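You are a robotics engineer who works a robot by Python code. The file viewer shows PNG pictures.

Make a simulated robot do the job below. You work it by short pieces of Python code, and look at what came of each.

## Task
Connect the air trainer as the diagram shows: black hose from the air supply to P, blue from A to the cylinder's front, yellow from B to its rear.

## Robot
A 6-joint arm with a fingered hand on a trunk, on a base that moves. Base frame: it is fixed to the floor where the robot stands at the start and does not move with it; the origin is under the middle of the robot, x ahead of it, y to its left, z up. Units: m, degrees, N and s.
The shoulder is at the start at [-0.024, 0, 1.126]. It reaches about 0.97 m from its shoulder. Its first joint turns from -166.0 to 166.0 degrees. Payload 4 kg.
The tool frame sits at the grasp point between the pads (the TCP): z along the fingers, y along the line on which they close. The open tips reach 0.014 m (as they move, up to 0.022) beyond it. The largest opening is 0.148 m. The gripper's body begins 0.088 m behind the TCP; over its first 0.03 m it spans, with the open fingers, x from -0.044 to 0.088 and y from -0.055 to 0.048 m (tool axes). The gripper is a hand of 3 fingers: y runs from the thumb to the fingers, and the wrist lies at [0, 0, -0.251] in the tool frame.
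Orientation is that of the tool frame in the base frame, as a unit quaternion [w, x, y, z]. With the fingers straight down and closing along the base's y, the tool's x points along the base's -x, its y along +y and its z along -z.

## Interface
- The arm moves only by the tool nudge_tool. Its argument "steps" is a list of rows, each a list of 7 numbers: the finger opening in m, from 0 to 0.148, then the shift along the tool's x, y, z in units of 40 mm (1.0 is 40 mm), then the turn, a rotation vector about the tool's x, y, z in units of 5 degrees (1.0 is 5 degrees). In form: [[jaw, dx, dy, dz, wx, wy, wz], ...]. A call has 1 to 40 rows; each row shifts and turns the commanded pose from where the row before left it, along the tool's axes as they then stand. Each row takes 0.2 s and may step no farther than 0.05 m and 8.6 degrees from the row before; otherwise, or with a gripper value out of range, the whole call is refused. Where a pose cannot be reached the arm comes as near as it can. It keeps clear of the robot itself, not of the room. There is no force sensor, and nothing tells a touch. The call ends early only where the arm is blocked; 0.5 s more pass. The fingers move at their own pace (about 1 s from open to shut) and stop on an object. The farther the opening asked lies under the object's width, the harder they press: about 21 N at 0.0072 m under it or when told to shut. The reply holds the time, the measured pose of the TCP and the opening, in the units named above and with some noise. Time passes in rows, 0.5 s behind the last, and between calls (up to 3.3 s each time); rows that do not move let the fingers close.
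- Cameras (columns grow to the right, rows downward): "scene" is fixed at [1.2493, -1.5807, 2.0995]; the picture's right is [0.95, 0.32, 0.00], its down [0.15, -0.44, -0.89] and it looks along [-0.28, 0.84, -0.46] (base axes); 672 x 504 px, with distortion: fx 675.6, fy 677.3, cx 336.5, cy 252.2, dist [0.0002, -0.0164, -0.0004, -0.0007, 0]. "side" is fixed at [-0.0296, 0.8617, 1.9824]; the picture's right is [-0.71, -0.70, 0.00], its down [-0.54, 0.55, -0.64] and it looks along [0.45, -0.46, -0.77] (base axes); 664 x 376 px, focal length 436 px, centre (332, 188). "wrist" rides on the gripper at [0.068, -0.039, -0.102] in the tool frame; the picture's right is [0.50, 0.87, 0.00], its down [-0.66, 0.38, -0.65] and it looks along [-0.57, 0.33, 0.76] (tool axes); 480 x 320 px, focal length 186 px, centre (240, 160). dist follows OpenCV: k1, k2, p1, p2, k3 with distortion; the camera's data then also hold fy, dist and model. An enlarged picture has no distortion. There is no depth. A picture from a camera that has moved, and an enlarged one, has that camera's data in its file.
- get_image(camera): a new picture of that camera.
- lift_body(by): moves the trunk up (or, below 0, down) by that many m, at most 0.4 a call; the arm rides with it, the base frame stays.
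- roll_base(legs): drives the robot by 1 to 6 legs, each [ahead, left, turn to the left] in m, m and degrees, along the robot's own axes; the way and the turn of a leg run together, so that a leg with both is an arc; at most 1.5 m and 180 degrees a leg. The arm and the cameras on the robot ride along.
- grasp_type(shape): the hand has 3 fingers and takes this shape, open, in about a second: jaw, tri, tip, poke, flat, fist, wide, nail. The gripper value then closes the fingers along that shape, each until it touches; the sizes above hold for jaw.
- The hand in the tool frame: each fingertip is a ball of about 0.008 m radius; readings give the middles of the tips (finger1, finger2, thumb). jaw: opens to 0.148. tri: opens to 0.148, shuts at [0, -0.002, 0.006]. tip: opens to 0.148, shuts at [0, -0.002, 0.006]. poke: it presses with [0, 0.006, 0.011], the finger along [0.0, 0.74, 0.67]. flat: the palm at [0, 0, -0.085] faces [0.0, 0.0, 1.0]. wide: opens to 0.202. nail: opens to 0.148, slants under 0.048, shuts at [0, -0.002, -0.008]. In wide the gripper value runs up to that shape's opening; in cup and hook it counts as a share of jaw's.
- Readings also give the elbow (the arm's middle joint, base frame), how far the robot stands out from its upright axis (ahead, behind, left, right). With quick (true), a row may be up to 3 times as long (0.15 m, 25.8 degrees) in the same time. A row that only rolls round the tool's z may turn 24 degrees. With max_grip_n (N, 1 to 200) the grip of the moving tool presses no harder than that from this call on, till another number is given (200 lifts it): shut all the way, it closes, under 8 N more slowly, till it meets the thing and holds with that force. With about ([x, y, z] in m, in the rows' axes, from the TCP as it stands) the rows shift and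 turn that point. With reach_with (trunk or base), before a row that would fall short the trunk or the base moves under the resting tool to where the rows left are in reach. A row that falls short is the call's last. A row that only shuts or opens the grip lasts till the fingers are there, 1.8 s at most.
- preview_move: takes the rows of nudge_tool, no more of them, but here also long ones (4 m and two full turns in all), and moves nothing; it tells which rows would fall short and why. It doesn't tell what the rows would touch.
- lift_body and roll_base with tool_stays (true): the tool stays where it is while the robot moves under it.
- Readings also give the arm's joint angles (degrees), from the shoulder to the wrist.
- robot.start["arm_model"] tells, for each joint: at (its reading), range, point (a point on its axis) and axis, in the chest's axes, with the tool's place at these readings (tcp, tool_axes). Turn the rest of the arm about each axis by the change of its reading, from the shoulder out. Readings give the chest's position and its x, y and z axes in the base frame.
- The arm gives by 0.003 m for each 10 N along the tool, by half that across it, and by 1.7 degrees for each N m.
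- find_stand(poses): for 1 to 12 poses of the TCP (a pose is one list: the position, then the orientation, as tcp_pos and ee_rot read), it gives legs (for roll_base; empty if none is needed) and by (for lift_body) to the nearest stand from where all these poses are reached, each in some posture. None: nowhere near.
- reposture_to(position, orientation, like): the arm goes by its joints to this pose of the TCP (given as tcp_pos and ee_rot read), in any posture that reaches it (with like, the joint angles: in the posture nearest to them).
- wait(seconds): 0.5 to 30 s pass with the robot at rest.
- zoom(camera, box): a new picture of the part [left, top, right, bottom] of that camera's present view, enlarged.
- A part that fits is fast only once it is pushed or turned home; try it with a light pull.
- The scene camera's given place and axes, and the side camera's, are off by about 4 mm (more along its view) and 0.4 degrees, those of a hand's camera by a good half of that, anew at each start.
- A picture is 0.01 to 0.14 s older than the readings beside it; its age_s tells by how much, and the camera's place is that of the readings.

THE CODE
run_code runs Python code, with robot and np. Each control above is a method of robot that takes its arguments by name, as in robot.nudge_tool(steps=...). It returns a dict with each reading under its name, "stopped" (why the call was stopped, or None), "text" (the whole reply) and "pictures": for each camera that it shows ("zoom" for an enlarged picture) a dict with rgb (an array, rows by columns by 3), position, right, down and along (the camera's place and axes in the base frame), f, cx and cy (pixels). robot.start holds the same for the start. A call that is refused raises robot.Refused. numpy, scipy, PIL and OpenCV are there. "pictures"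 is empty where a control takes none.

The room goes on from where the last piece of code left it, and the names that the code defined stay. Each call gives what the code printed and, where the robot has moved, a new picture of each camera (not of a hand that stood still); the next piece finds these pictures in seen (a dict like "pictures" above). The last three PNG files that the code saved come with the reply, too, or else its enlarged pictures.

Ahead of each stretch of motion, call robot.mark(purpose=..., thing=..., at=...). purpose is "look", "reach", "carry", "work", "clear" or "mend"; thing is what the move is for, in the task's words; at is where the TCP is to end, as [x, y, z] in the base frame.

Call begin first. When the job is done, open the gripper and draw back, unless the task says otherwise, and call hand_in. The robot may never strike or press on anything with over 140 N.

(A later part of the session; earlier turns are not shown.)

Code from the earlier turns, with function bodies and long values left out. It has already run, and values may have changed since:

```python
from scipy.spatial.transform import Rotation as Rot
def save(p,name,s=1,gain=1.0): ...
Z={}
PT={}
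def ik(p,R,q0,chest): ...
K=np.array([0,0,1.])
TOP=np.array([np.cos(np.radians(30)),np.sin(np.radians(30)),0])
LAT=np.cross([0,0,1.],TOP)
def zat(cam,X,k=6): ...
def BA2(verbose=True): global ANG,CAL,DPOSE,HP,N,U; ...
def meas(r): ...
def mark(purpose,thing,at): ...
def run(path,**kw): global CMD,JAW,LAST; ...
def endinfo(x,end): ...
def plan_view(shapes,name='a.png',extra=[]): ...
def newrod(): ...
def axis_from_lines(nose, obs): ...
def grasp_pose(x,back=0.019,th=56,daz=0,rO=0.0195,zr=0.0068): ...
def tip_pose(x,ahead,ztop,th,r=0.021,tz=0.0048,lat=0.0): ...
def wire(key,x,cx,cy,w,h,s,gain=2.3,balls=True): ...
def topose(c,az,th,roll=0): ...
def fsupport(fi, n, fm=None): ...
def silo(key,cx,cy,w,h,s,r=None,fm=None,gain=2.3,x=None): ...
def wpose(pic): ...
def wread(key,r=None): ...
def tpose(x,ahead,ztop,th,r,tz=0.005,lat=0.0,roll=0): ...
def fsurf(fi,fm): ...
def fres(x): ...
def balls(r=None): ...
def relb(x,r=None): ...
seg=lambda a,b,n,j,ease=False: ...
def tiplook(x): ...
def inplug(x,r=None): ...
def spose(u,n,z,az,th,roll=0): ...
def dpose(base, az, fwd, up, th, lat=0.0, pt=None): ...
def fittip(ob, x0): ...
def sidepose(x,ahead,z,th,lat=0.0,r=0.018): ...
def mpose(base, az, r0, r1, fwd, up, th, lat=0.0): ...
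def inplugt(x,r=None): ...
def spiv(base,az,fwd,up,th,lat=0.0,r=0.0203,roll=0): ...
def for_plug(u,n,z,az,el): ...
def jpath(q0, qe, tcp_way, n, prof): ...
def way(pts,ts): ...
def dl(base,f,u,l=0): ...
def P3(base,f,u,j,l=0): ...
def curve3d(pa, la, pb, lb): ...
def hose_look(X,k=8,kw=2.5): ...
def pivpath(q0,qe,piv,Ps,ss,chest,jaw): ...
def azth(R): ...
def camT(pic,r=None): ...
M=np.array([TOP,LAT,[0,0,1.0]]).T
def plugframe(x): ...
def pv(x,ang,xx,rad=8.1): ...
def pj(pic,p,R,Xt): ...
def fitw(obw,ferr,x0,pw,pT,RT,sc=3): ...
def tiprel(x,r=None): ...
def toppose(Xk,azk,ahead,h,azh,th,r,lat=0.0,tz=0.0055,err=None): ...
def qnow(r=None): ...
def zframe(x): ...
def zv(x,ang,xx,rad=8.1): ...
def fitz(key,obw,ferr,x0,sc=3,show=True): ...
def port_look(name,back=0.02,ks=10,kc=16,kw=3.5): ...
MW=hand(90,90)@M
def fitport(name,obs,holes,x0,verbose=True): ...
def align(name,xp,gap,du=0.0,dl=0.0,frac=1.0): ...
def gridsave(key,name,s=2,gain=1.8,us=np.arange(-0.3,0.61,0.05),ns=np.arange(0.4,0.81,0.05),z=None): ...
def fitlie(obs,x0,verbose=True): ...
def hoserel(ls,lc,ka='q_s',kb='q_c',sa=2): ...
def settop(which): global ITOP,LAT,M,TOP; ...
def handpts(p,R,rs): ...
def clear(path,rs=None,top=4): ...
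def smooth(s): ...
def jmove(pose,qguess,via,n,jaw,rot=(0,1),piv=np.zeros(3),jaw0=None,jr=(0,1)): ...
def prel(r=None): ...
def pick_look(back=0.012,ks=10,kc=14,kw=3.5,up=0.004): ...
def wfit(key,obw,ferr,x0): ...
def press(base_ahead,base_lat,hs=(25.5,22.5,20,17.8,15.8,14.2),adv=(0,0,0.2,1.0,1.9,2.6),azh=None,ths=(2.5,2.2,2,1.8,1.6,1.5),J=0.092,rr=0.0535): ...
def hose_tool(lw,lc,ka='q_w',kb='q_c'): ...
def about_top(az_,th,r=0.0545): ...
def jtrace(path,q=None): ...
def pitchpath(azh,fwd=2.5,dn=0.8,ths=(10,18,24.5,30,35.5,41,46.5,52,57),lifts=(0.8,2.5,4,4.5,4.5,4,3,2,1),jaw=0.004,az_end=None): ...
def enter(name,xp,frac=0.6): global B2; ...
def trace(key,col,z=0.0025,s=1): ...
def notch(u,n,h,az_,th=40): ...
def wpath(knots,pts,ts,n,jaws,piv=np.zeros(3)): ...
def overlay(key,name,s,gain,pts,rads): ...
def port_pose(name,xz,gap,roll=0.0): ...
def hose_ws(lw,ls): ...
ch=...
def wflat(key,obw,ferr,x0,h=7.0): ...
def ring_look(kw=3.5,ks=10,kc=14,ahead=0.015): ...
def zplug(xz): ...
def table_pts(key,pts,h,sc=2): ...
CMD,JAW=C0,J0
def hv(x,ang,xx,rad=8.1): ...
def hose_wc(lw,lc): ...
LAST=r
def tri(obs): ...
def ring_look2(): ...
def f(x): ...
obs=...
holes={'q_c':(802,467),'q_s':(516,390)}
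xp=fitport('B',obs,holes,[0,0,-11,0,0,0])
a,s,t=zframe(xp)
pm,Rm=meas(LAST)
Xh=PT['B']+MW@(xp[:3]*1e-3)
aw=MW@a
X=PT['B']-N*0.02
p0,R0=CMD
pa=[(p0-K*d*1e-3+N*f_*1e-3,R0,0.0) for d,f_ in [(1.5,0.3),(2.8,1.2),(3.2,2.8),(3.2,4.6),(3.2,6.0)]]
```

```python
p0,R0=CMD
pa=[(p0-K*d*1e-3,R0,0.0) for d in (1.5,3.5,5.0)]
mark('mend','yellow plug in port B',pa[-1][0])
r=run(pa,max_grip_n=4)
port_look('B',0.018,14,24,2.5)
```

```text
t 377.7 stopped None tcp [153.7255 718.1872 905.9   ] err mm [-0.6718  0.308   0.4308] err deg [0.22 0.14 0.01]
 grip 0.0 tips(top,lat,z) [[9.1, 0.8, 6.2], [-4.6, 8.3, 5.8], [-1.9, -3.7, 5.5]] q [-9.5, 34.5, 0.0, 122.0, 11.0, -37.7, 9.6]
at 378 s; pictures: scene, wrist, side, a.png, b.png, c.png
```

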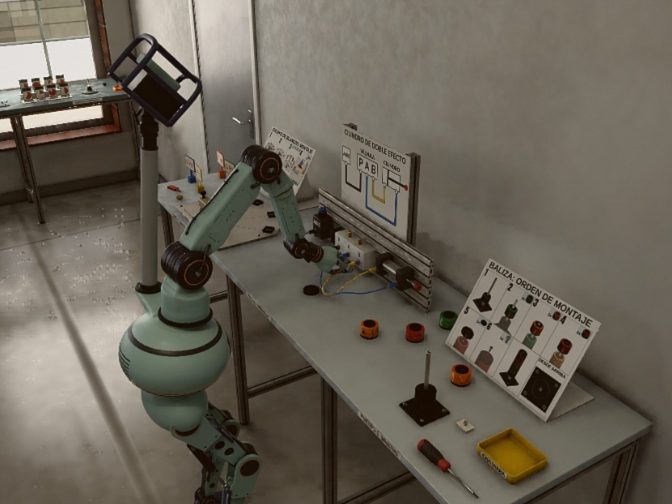

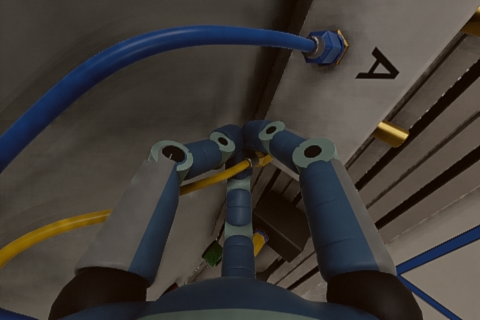

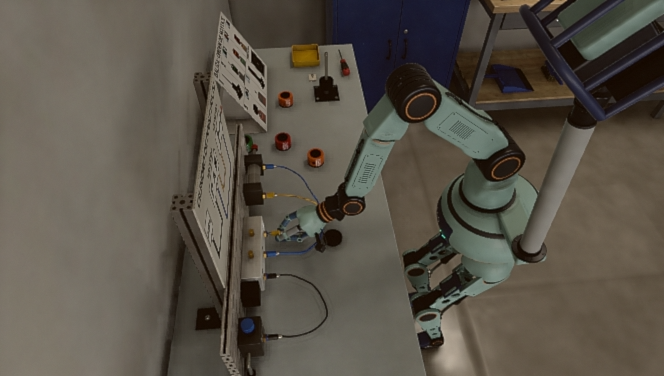

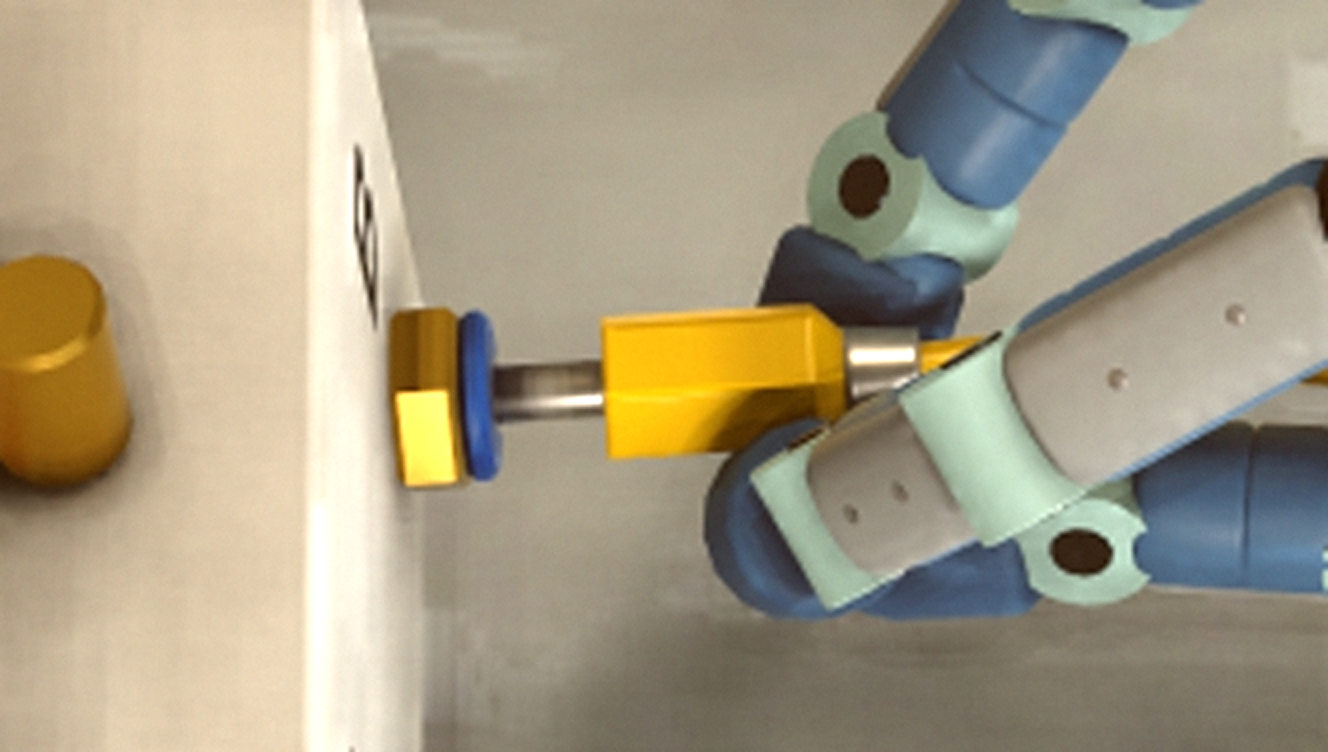

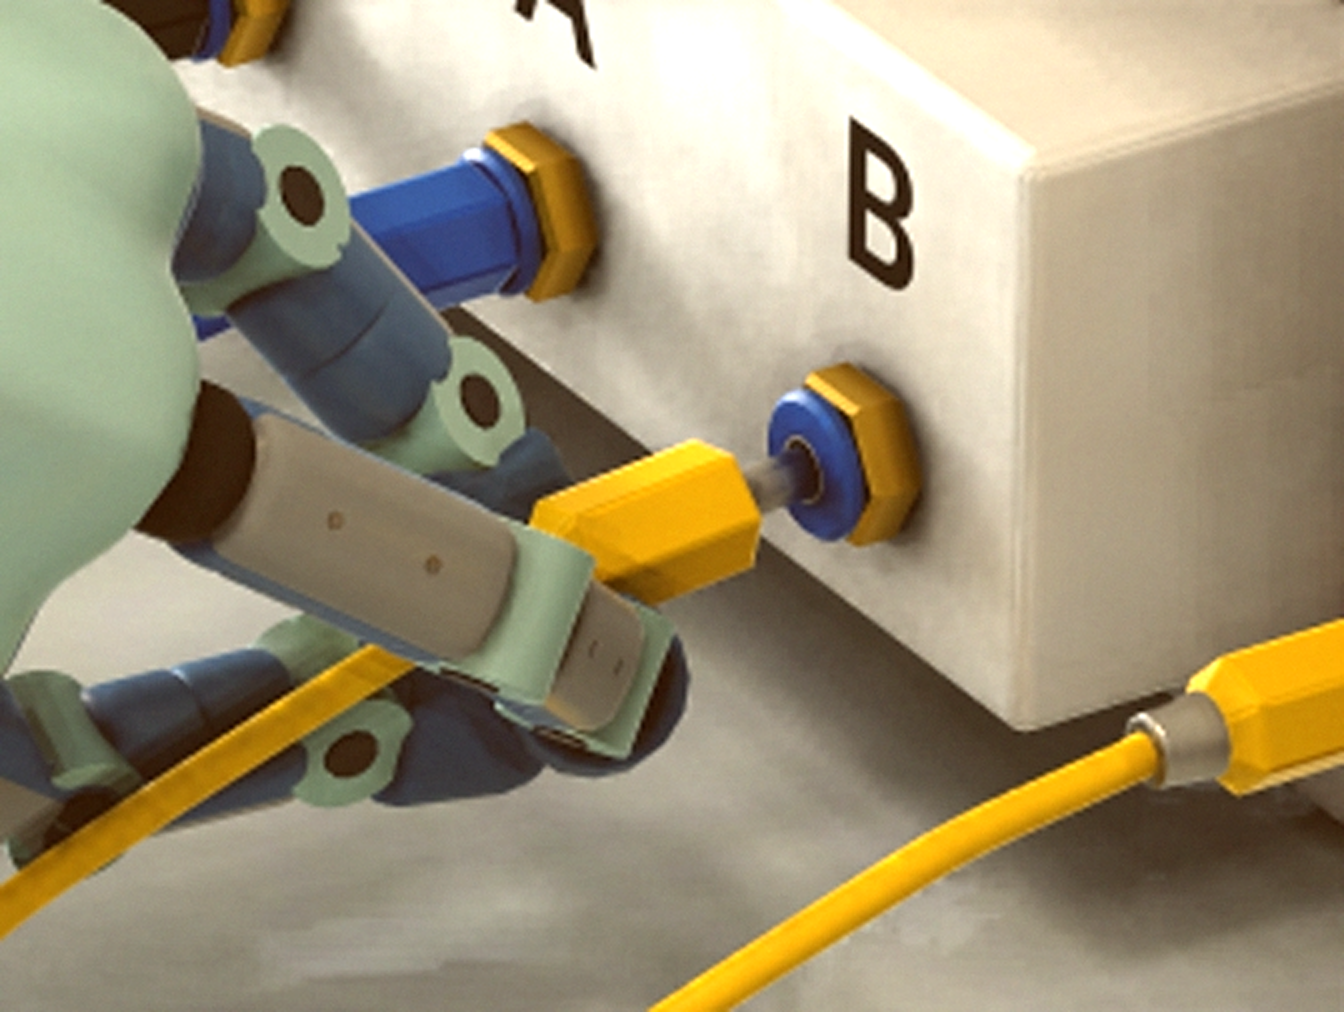

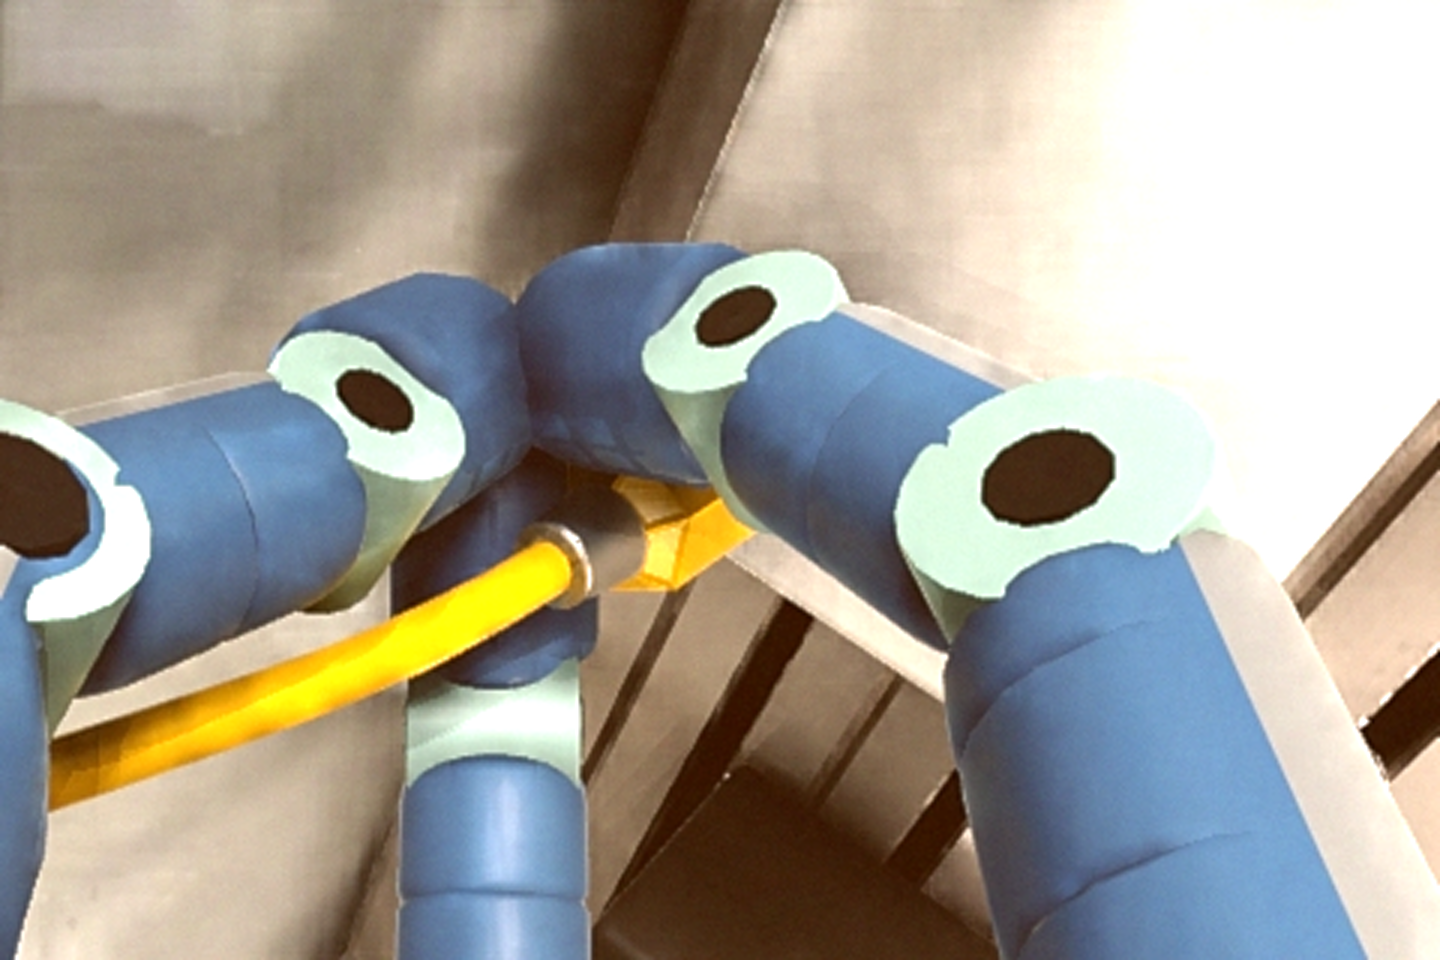

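```python
def rep(xp):
    a,s,t=zframe(xp); pm,Rm=meas(LAST); Xh=PT['B']+MW@(xp[:3]*1e-3); aw=MW@a
    for tp in pm+np.array(LAST['fingertips'])@Rm.T:
        d=(tp-Xh)*1e3; print(' tip along',round(d@aw,1),'up',round(d@(MW@t),1),'lat',round(d@(MW@s),1))
obs={'q_c':[(0,0,0,724,504)],
     'q_s':[(0,0,0,608,388),(0,-22,0,818,377),(0,-33,0,919,369)]}
holes={'q_c':(802,468),'q_s':(490,395)}
xp=fitport('B',obs,holes,[0,0,-11,4,0,0]); rep(xp)
print(tri({'q_w':(556,565),'q_s':(919,369)}))
X=PT['B']-N*0.018
Z['r_s']=zat('side',X,18); Z['r_c']=zat('scene',X,24)
def big(key,fn,box,k=2):
    from PIL import Image,ImageDraw
    im=Image.fromarray(Z[key]['rgb']).crop(box); im=im.resize((im.width*k,im.height*k),Image.LANCZOS)
    arr=np.array(im).astype(float); arr=np.clip(arr/np.percentile(arr,99.5)*255,0,255).astype(np.uint8); Image.fromarray(arr).save(fn)
big('r_c','b.png',(240,170,470,340),6); big('r_s','a.png',(130,110,560,260),3)
print(np.round(azth(CMD[1]),1)); zc=CMD[1][:,2]; print('tool az/el',np.degrees(np.arctan2(zc@N,zc@U)),np.degrees(np.arcsin(zc[2])))
```

```text
offsets px {'q_c': array([-1.3,  0.8]), 'q_s': array([-1.3,  5.2])} rms 2.5
hex front (up,lat,n) [ -1.2   0.8 -11.9] tilt up/lat [ 4.7 -1.4] roll 0.0 nose [-0.   0.4  3.1]
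 tip along -22.4 up -8.6 lat 10.3
 tip along -25.6 up -11.6 lat -4.7
 tip along -30.2 up -16.4 lat 5.7
(array([ 3.5,  7.3, -7.9]), array([-0.3,  2.9, -1.3,  3.2]))
[122.6  43.1  34.6]
tool az/el 91.38522986821226 -36.93408197314615
at 378 s; pictures: b.png, a.png
```

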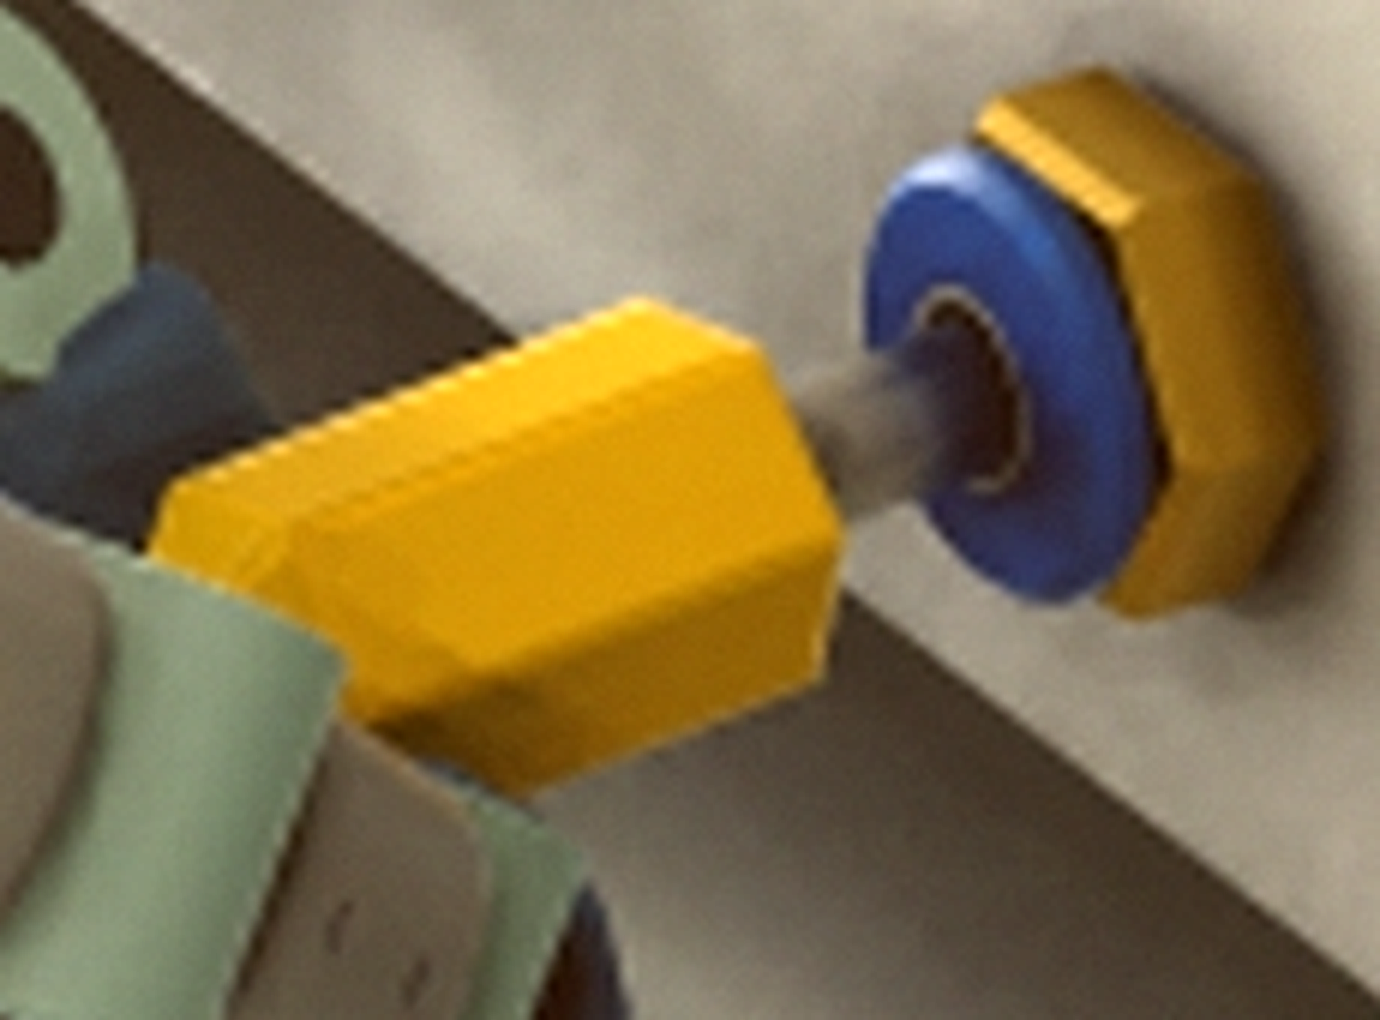

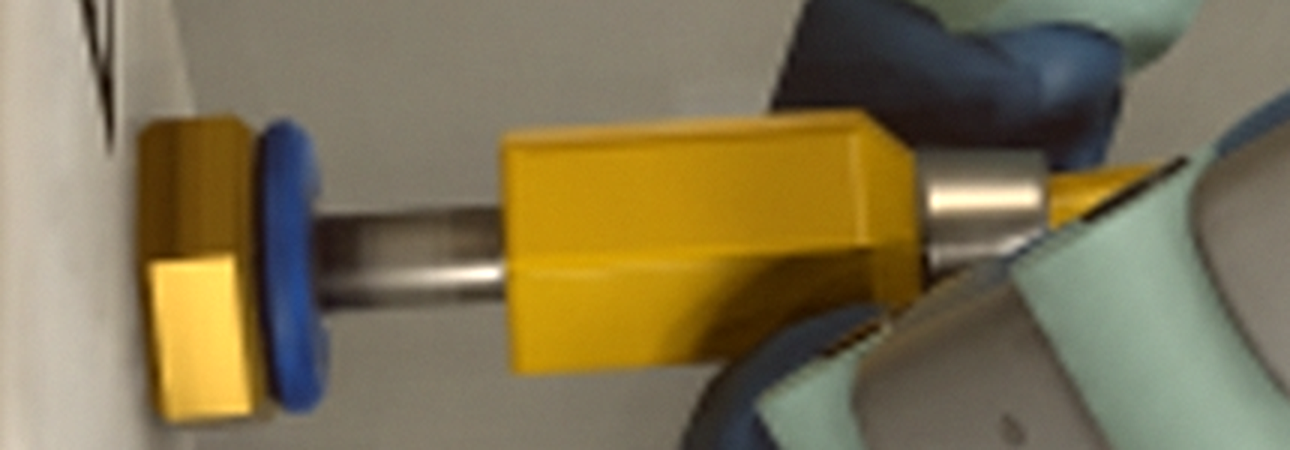

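```python
p0,R0=CMD
pa=[(p0+K*d*1e-3+N*f_*1e-3-U*l*1e-3,R0,0.0) for d,f_,l in [(1.5,0.2,0.2),(3.0,0.5,0.5),(3.3,1.2,0.6),(3.3,2.2,0.6),(3.3,3.0,0.6)]]
mark('mend','yellow plug in port B',pa[-1][0])
r=run(pa,max_grip_n=4)
port_look('B',0.018,14,24,2.5)
```

```text
t 378.9 stopped None tcp [153.6489 719.6852 911.1   ] err mm [-0.1484 -1.1939  2.3308] err deg [0.22 0.14 0.01]
 grip 0.0 tips(top,lat,z) [[9.1, 0.8, 6.2], [-4.6, 8.3, 5.8], [-1.9, -3.7, 5.5]] q [-9.5, 34.1, 0.0, 121.8, 11.2, -37.0, 9.4]
Traceback (most recent call last):
  File "code324", line 5, in <module>
    port_look('B',0.018,14,24,2.5)
    ~~~~~~~~~^^^^^^^^^^^^^^^^^^^^^
  File "code153", line 6, in port_look
    Z['q_s']=zat('side',X,ks); Z['q_c']=zat('scene',X,kc); Z['q_w']=zat('wrist',X,kw)
             ~~~^^^^^^^^^^^^^
  File "code15", line 10, in zat
    uv=proj(cor(base),X);return zc(cam,uv[0],uv[1],k)
                                ~~^^^^^^^^^^^^^^^^^^^
TypeError: 'numpy.ndarray' object is not callable
at 379 s; pictures: scene, wrist, side
```

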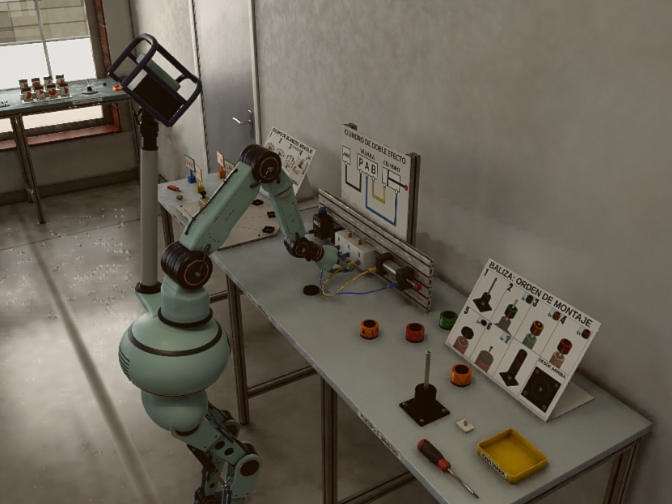

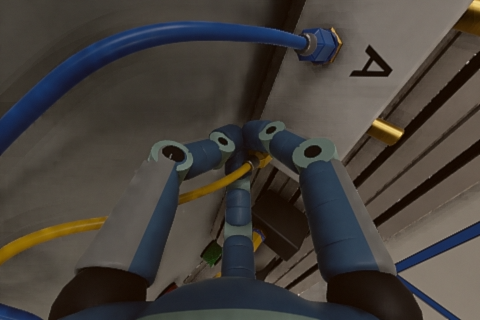

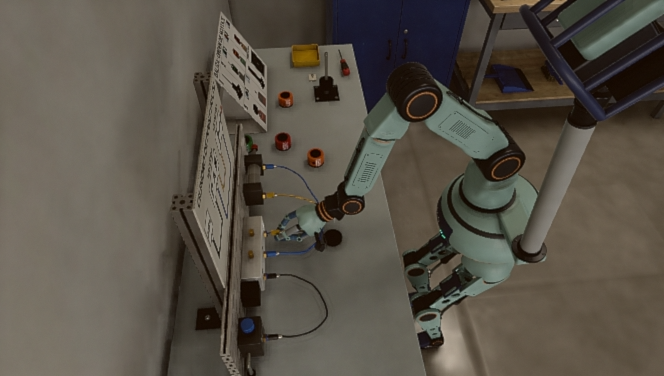

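```python
import linecache,re
src=None
for k_,v in linecache.cache.items():
    if len(v)>2 and isinstance(v[2],list):
        t=''.join(v[2])
        m=re.search(r'(?m)^def zc\(.*\n(?:[ \t]+.*\n?)*',t)
        if m: src=m.group(0)
print(src)
if src: exec(src,globals())
port_look('B',0.018,14,24,2.5)
```

```text
at 379 s; pictures: a.png, b.png, c.png
```

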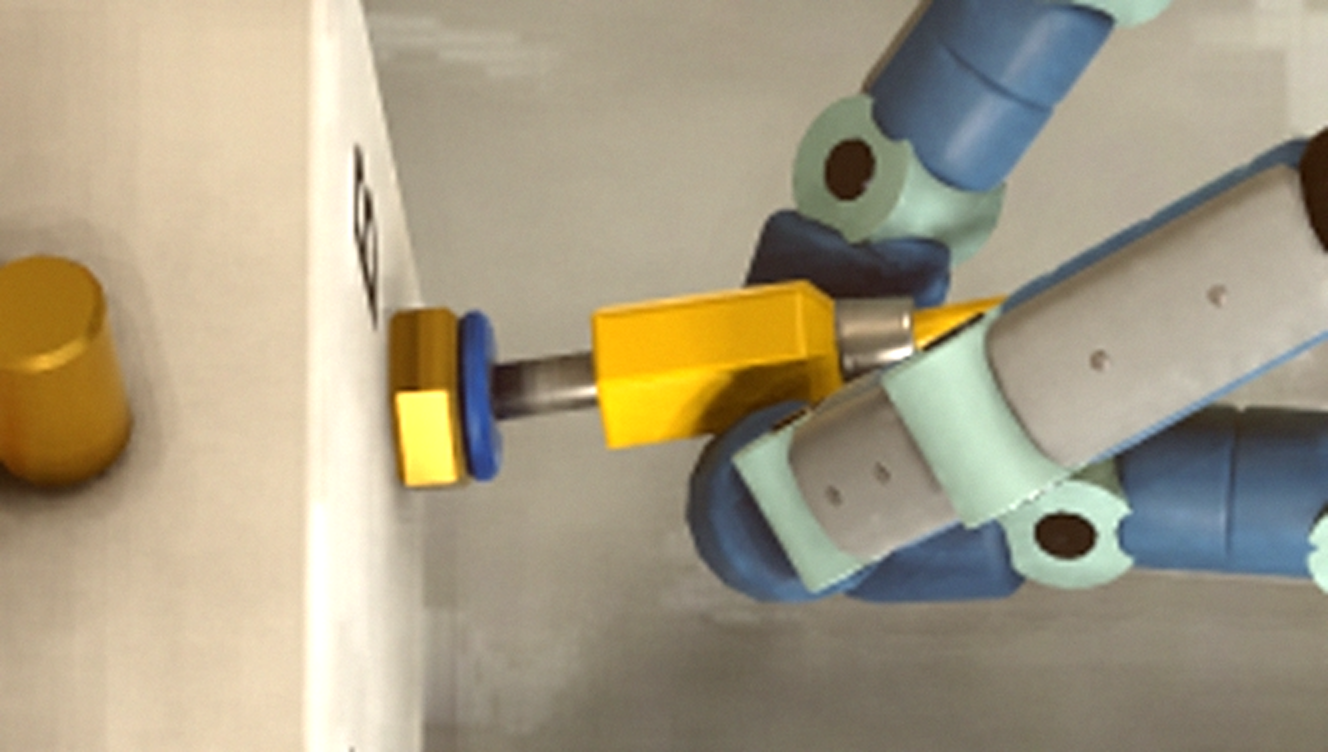

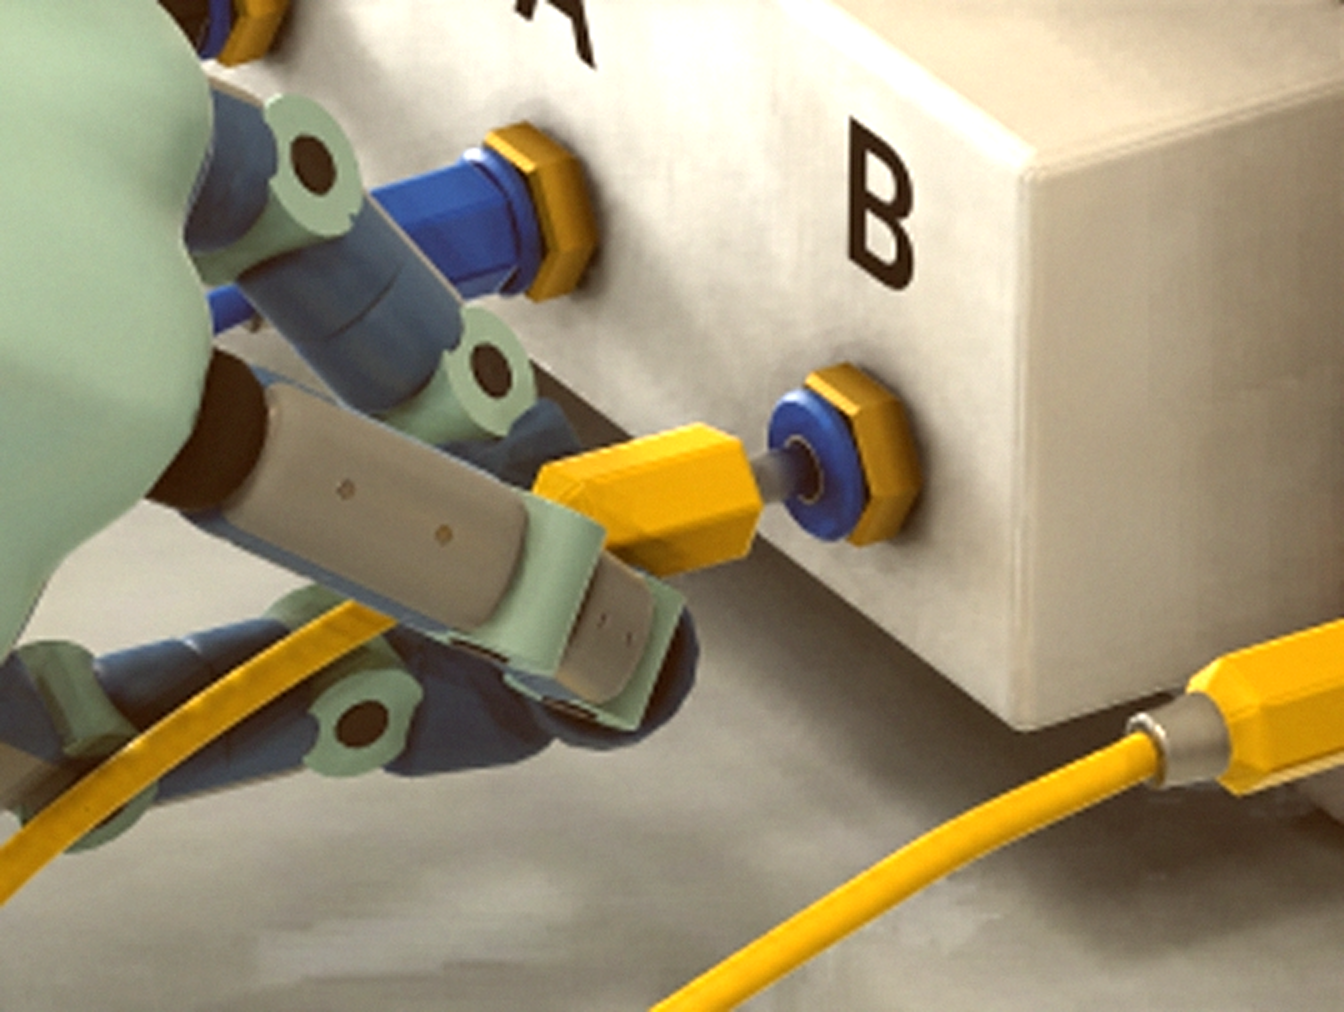

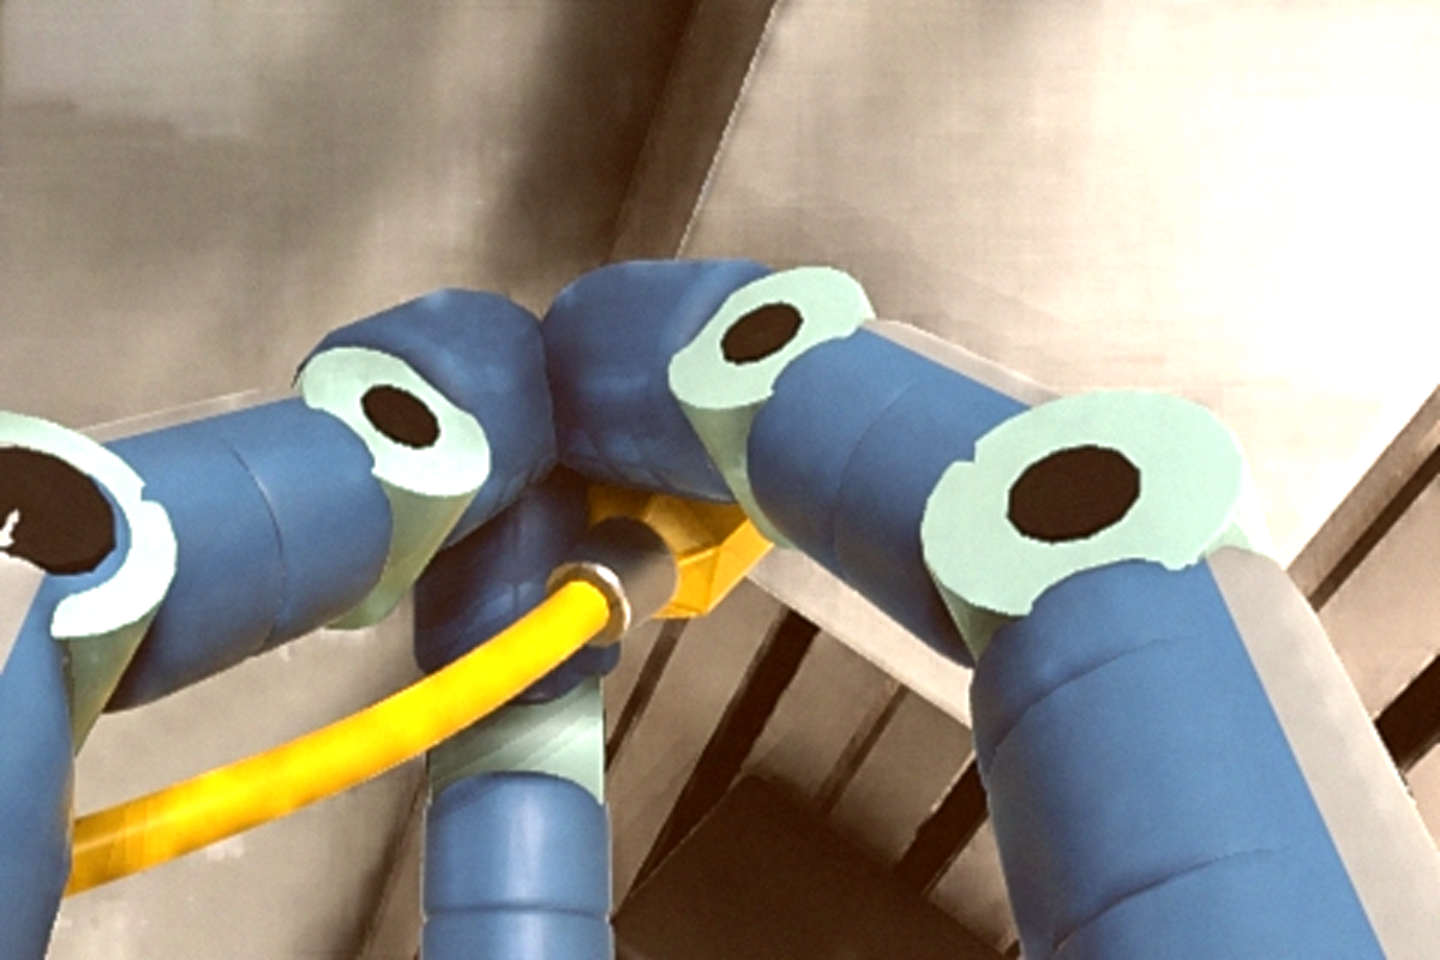

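```python
obs={'q_c':[(0,0,0,724,490)],
     'q_s':[(0,0,0,601,379),(0,-22,0,815,353),(0,-33,0,913,337)]}
holes={'q_c':(802,468),'q_s':(490,393)}
xp=fitport('B',obs,holes,[0,0,-11,-4,0,0]); rep(xp)
print(tri({'q_w':(590,603),'q_s':(913,337)}))
def handB(pitch,upang):
    """tool z toward the board, pitched down; 'up' lies upang deg from TOP toward LAT"""
    z=N*np.cos(np.radians(pitch))-K*np.sin(np.radians(pitch)); up=N*np.sin(np.radians(pitch))+K*np.cos(np.radians(pitch))
    g=np.radians(upang); ut=M@np.array([np.cos(g),np.sin(g),0]); zt=np.array([0,0,1.0])
    return np.array([up,np.cross(z,up),z]).T@np.array([ut,np.cross(zt,ut),zt])
ut=M.T@CMD[1].T@K; print('up angle',np.degrees(np.arctan2(ut[1],ut[0])))
pm,Rm=meas(LAST); T=np.array(LAST['fingertips']); mid=(T[0]+T[1])/2; print('V mid (tool)',np.round(M.T@mid*1e3,1))
for pt,ua in [(37,60),(42,62),(46,62)]:
    R=handB(pt,ua); p=CMD[0]+CMD[1]@mid-R@mid
    print(pt,ua,np.round(ik(p,R,qnow(),ch)[0],1)); clear([(p,R,0.016)],top=5)
```

```text
offsets px {'q_c': array([-1.3,  0.8]), 'q_s': array([-1.3,  3.2])} rms 2.45
hex front (up,lat,n) [  0.4   0.6 -11.6] tilt up/lat [ 1.9 -4.6] roll 0.0 nose [ 0.9 -0.6  3.3]
 tip along -20.0 up -6.3 lat 11.2
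 tip along -23.9 up -9.4 lat -3.6
 tip along -27.7 up -14.5 lat 7.0
(array([ 1.6,  7.2, -8.6]), array([-0.1,  1.4, -0.7,  1.6]))
up angle 45.279591289699866
V mid (tool) [2.3 4.6 6. ]
37 60 [ -9.8  34.4   0.  121.6  13.6 -37.   -6.4]
clear mm: [('table', 18, 0, 'fing'), ('bluA', 21, 0, 'fing'), ('cB', 22, 0, 'fing'), ('bluA2', 29, 0, 'fing'), ('valve', 32, 0, 'fing')]
42 62 [ -9.6  32.7   0.  119.4  15.9 -28.3 -11. ]
clear mm: [('bluA', 20, 0, 'fing'), ('table', 21, 0, 'fing'), ('cB', 22, 0, 'fing'), ('bluA2', 29, 0, 'fing'), ('valve', 32, 0, 'fing')]
46 62 [ -9.4  31.8   0.  117.3  19.3 -21.4 -14.6]
clear mm: [('bluA', 19, 0, 'fing'), ('cB', 21, 0, 'fing'), ('table', 24, 0, 'fing'), ('bluA2', 30, 0, 'fing'), ('valve', 31, 0, 'fing')]
at 379 s; pictures: none, as the robot has not moved
```

```python
print('M',M,'TOP',TOP,'LAT',LAT,'MW',MW)
port_look('B',0.018,14,24,2.5)
```

```text
M [[ 0.866 -0.5    0.   ]
 [ 0.5    0.866  0.   ]
 [ 0.     0.     1.   ]] TOP [0.866 0.5   0.   ] LAT [-0.5    0.866  0.   ] MW [[ 0.      0.7683  0.6401]
 [ 0.     -0.6401  0.7683]
 [ 1.      0.     -0.    ]]
at 379 s; pictures: a.png, b.png, c.png
```

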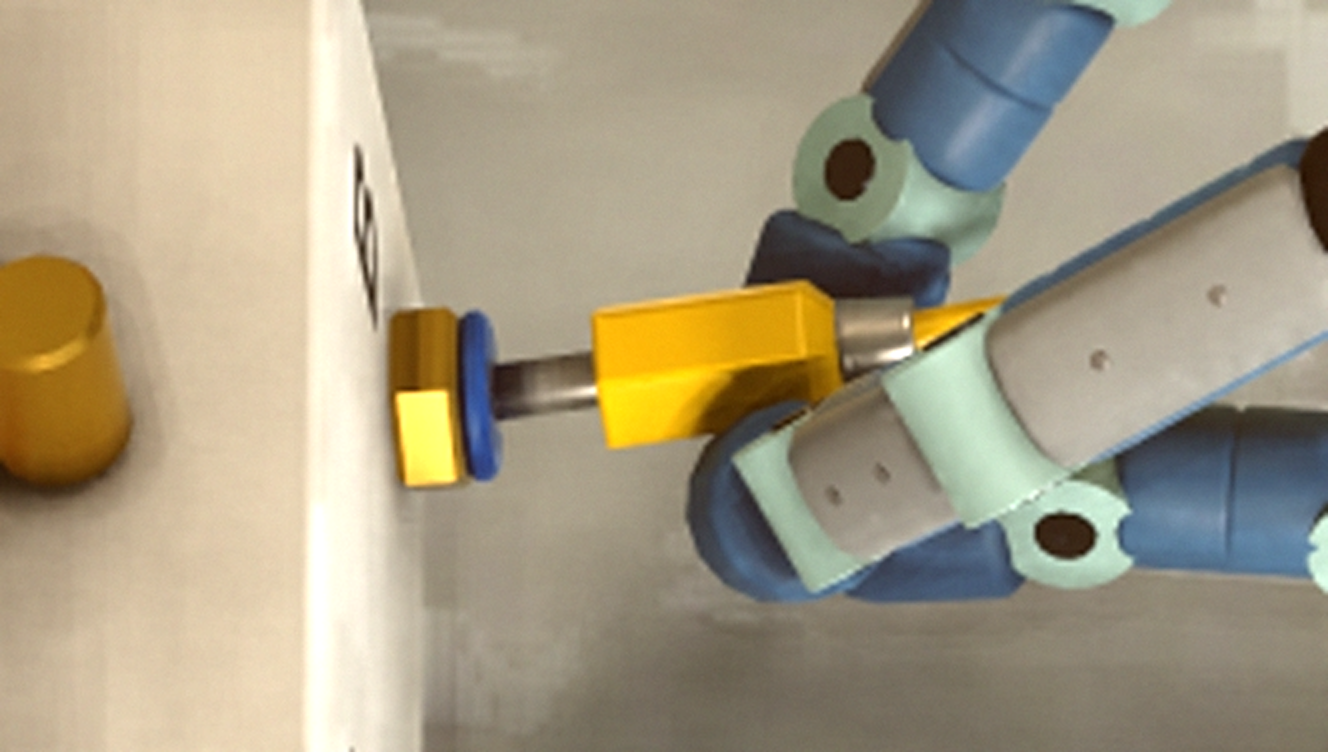

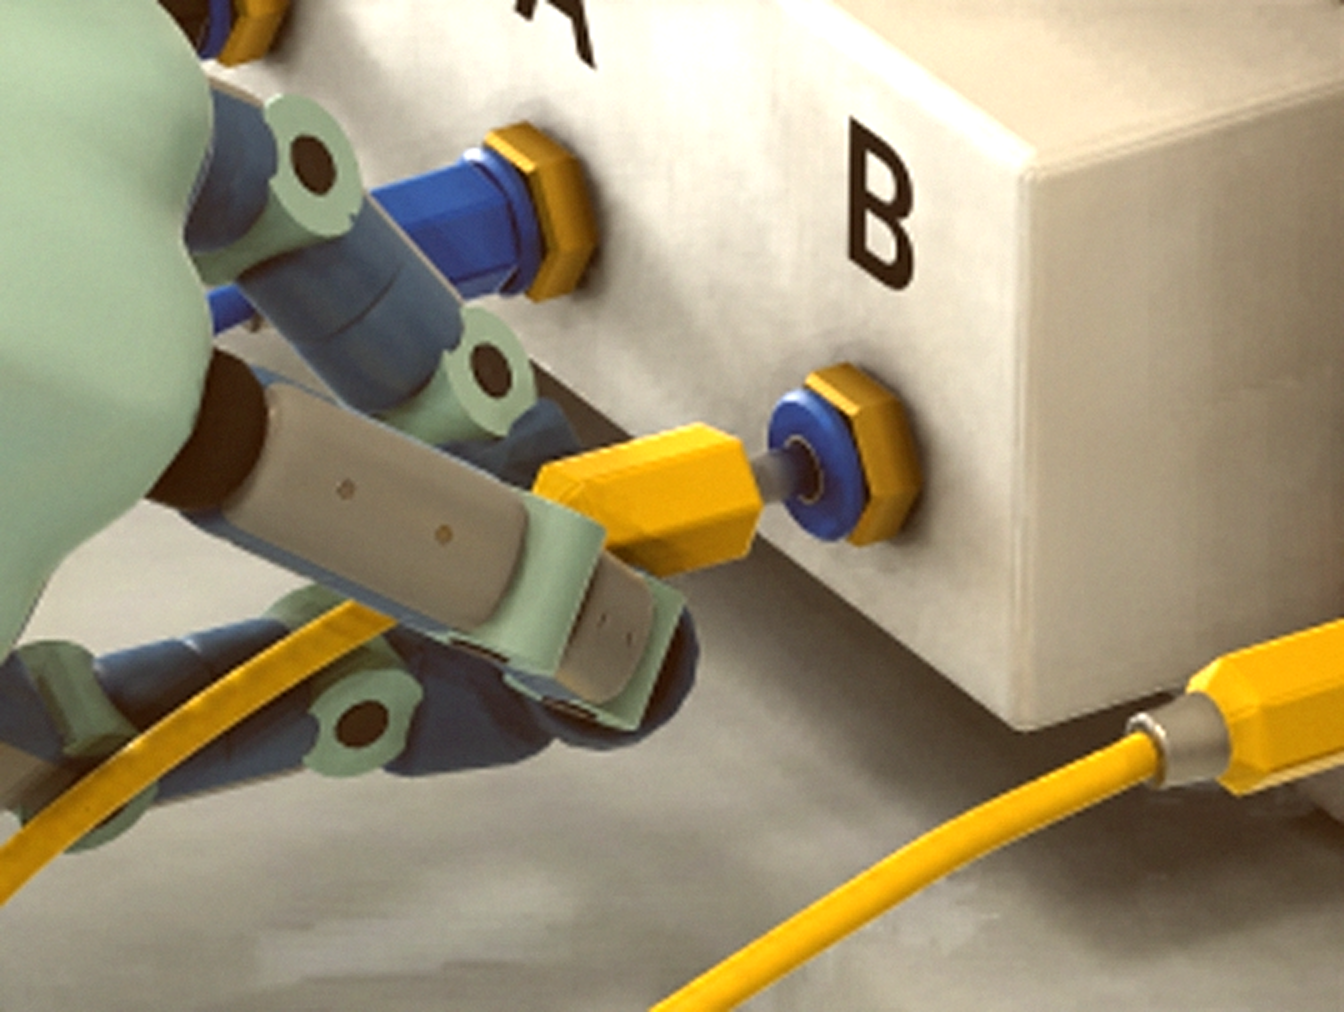

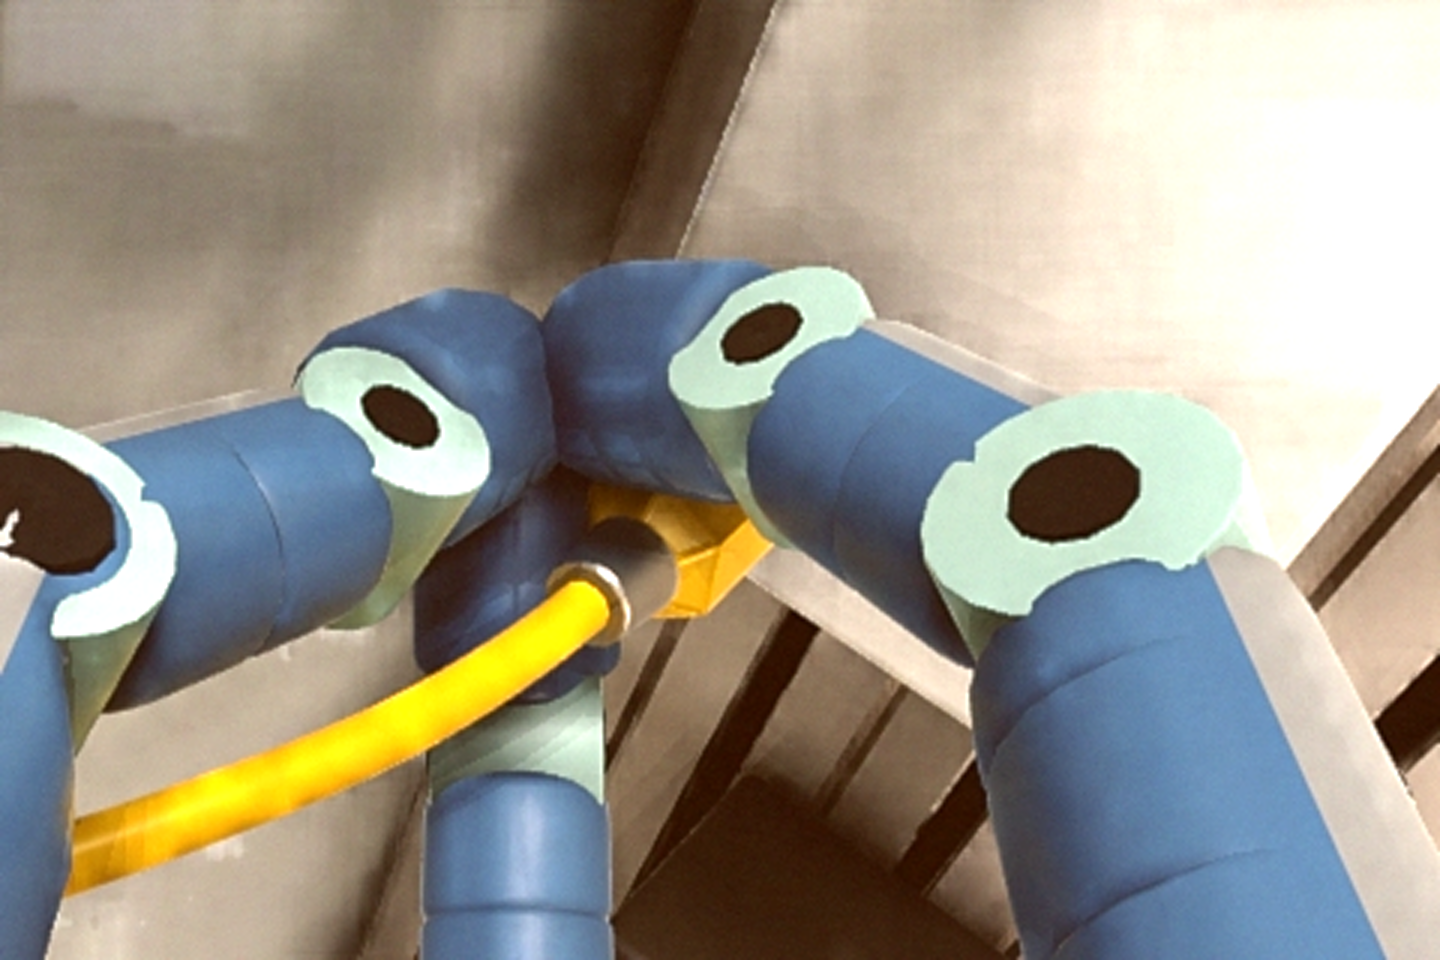

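```python
def rel(X): return np.round(MW.T@(X-PT['B'])*1e3,1)
ft=np.array(LAST['fingertips']); print('tips tool',np.round(ft*1e3,1))
def tipsB(p,R,f=None):
    f=ft if f is None else f
    return [rel(p+R@t).tolist() for t in f]
print('now (up,lat,n)',tipsB(*CMD))
piv=(ft[0]+ft[1])/2
V0=CMD[0]+CMD[1]@piv; print('V',rel(V0))
R1=handB(46,62)
for fw in (0.005,):
    p1=V0+N*fw-R1@piv
    print('after',tipsB(p1,R1))
print('rot',np.degrees(Rot.from_matrix(R1@CMD[1].T).magnitude()))
```

```text
tips tool [[ 7.5  5.3  6.2]
 [-8.1  4.9  5.8]
 [ 0.2 -4.2  5.5]]
now (up,lat,n) [[-8.8, -8.9, -31.0], [-12.1, 6.2, -33.6], [-17.2, -4.0, -38.1]]
V [-10.5  -1.3 -32.3]
after [[-10.7, -9.1, -27.2], [-10.3, 6.5, -27.4], [-16.6, -1.5, -34.4]]
rot 18.231270650603015
at 379 s; pictures: none, as the robot has not moved
```

```python
def posV(up,lat,n,R,pv): return PT['B']+MW@(np.array([up,lat,n])*1e-3)-R@pv
R1=handB(46,62)
Rs=Rot.from_matrix([CMD[1],R1]); rv=(Rs[1]*Rs[0].inv()).as_rotvec()
v0=rel(V0); v1=np.array([-10.6,0.2,-27.3])
path=[]
for s in (0.08,0.25,0.5,0.75,0.92,1.0):
    R=(Rot.from_rotvec(rv*s)*Rs[0]).as_matrix(); v=v0+(v1-v0)*s
    path.append((posV(*v,R,piv),R,0.0))
clear(path); jtrace(path)
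mark('mend','yellow hose plug at port B',path[-1][0])
run(path)
port_look('B',0.018,14,24,2.5)
```

```text
clear mm: [('cB', 19, 5, 'fing'), ('bluA', 23, 5, 'fing'), ('table', 25, 0, 'fing'), ('valve', 29, 5, 'fing')]
end q [ -9.1  32.2   0.  116.3  19.2 -20.8 -14.8] max step [0.2 0.6 0.  1.4 2.4 4.1 6.3]
t 380.4 stopped None tcp [155.0071 726.0229 910.7   ] err mm [-1.6     0.2139  1.0253] err deg [0.37 0.08 0.02]
 grip 0.0 tips(top,lat,z) [[9.1, 0.8, 6.2], [-4.6, 8.3, 5.8], [-1.9, -3.7, 5.5]] q [-9.3, 32.0, 0.0, 116.3, 19.9, -20.9, -15.3]
at 381 s; pictures: scene, wrist, side, a.png, b.png, c.png
```

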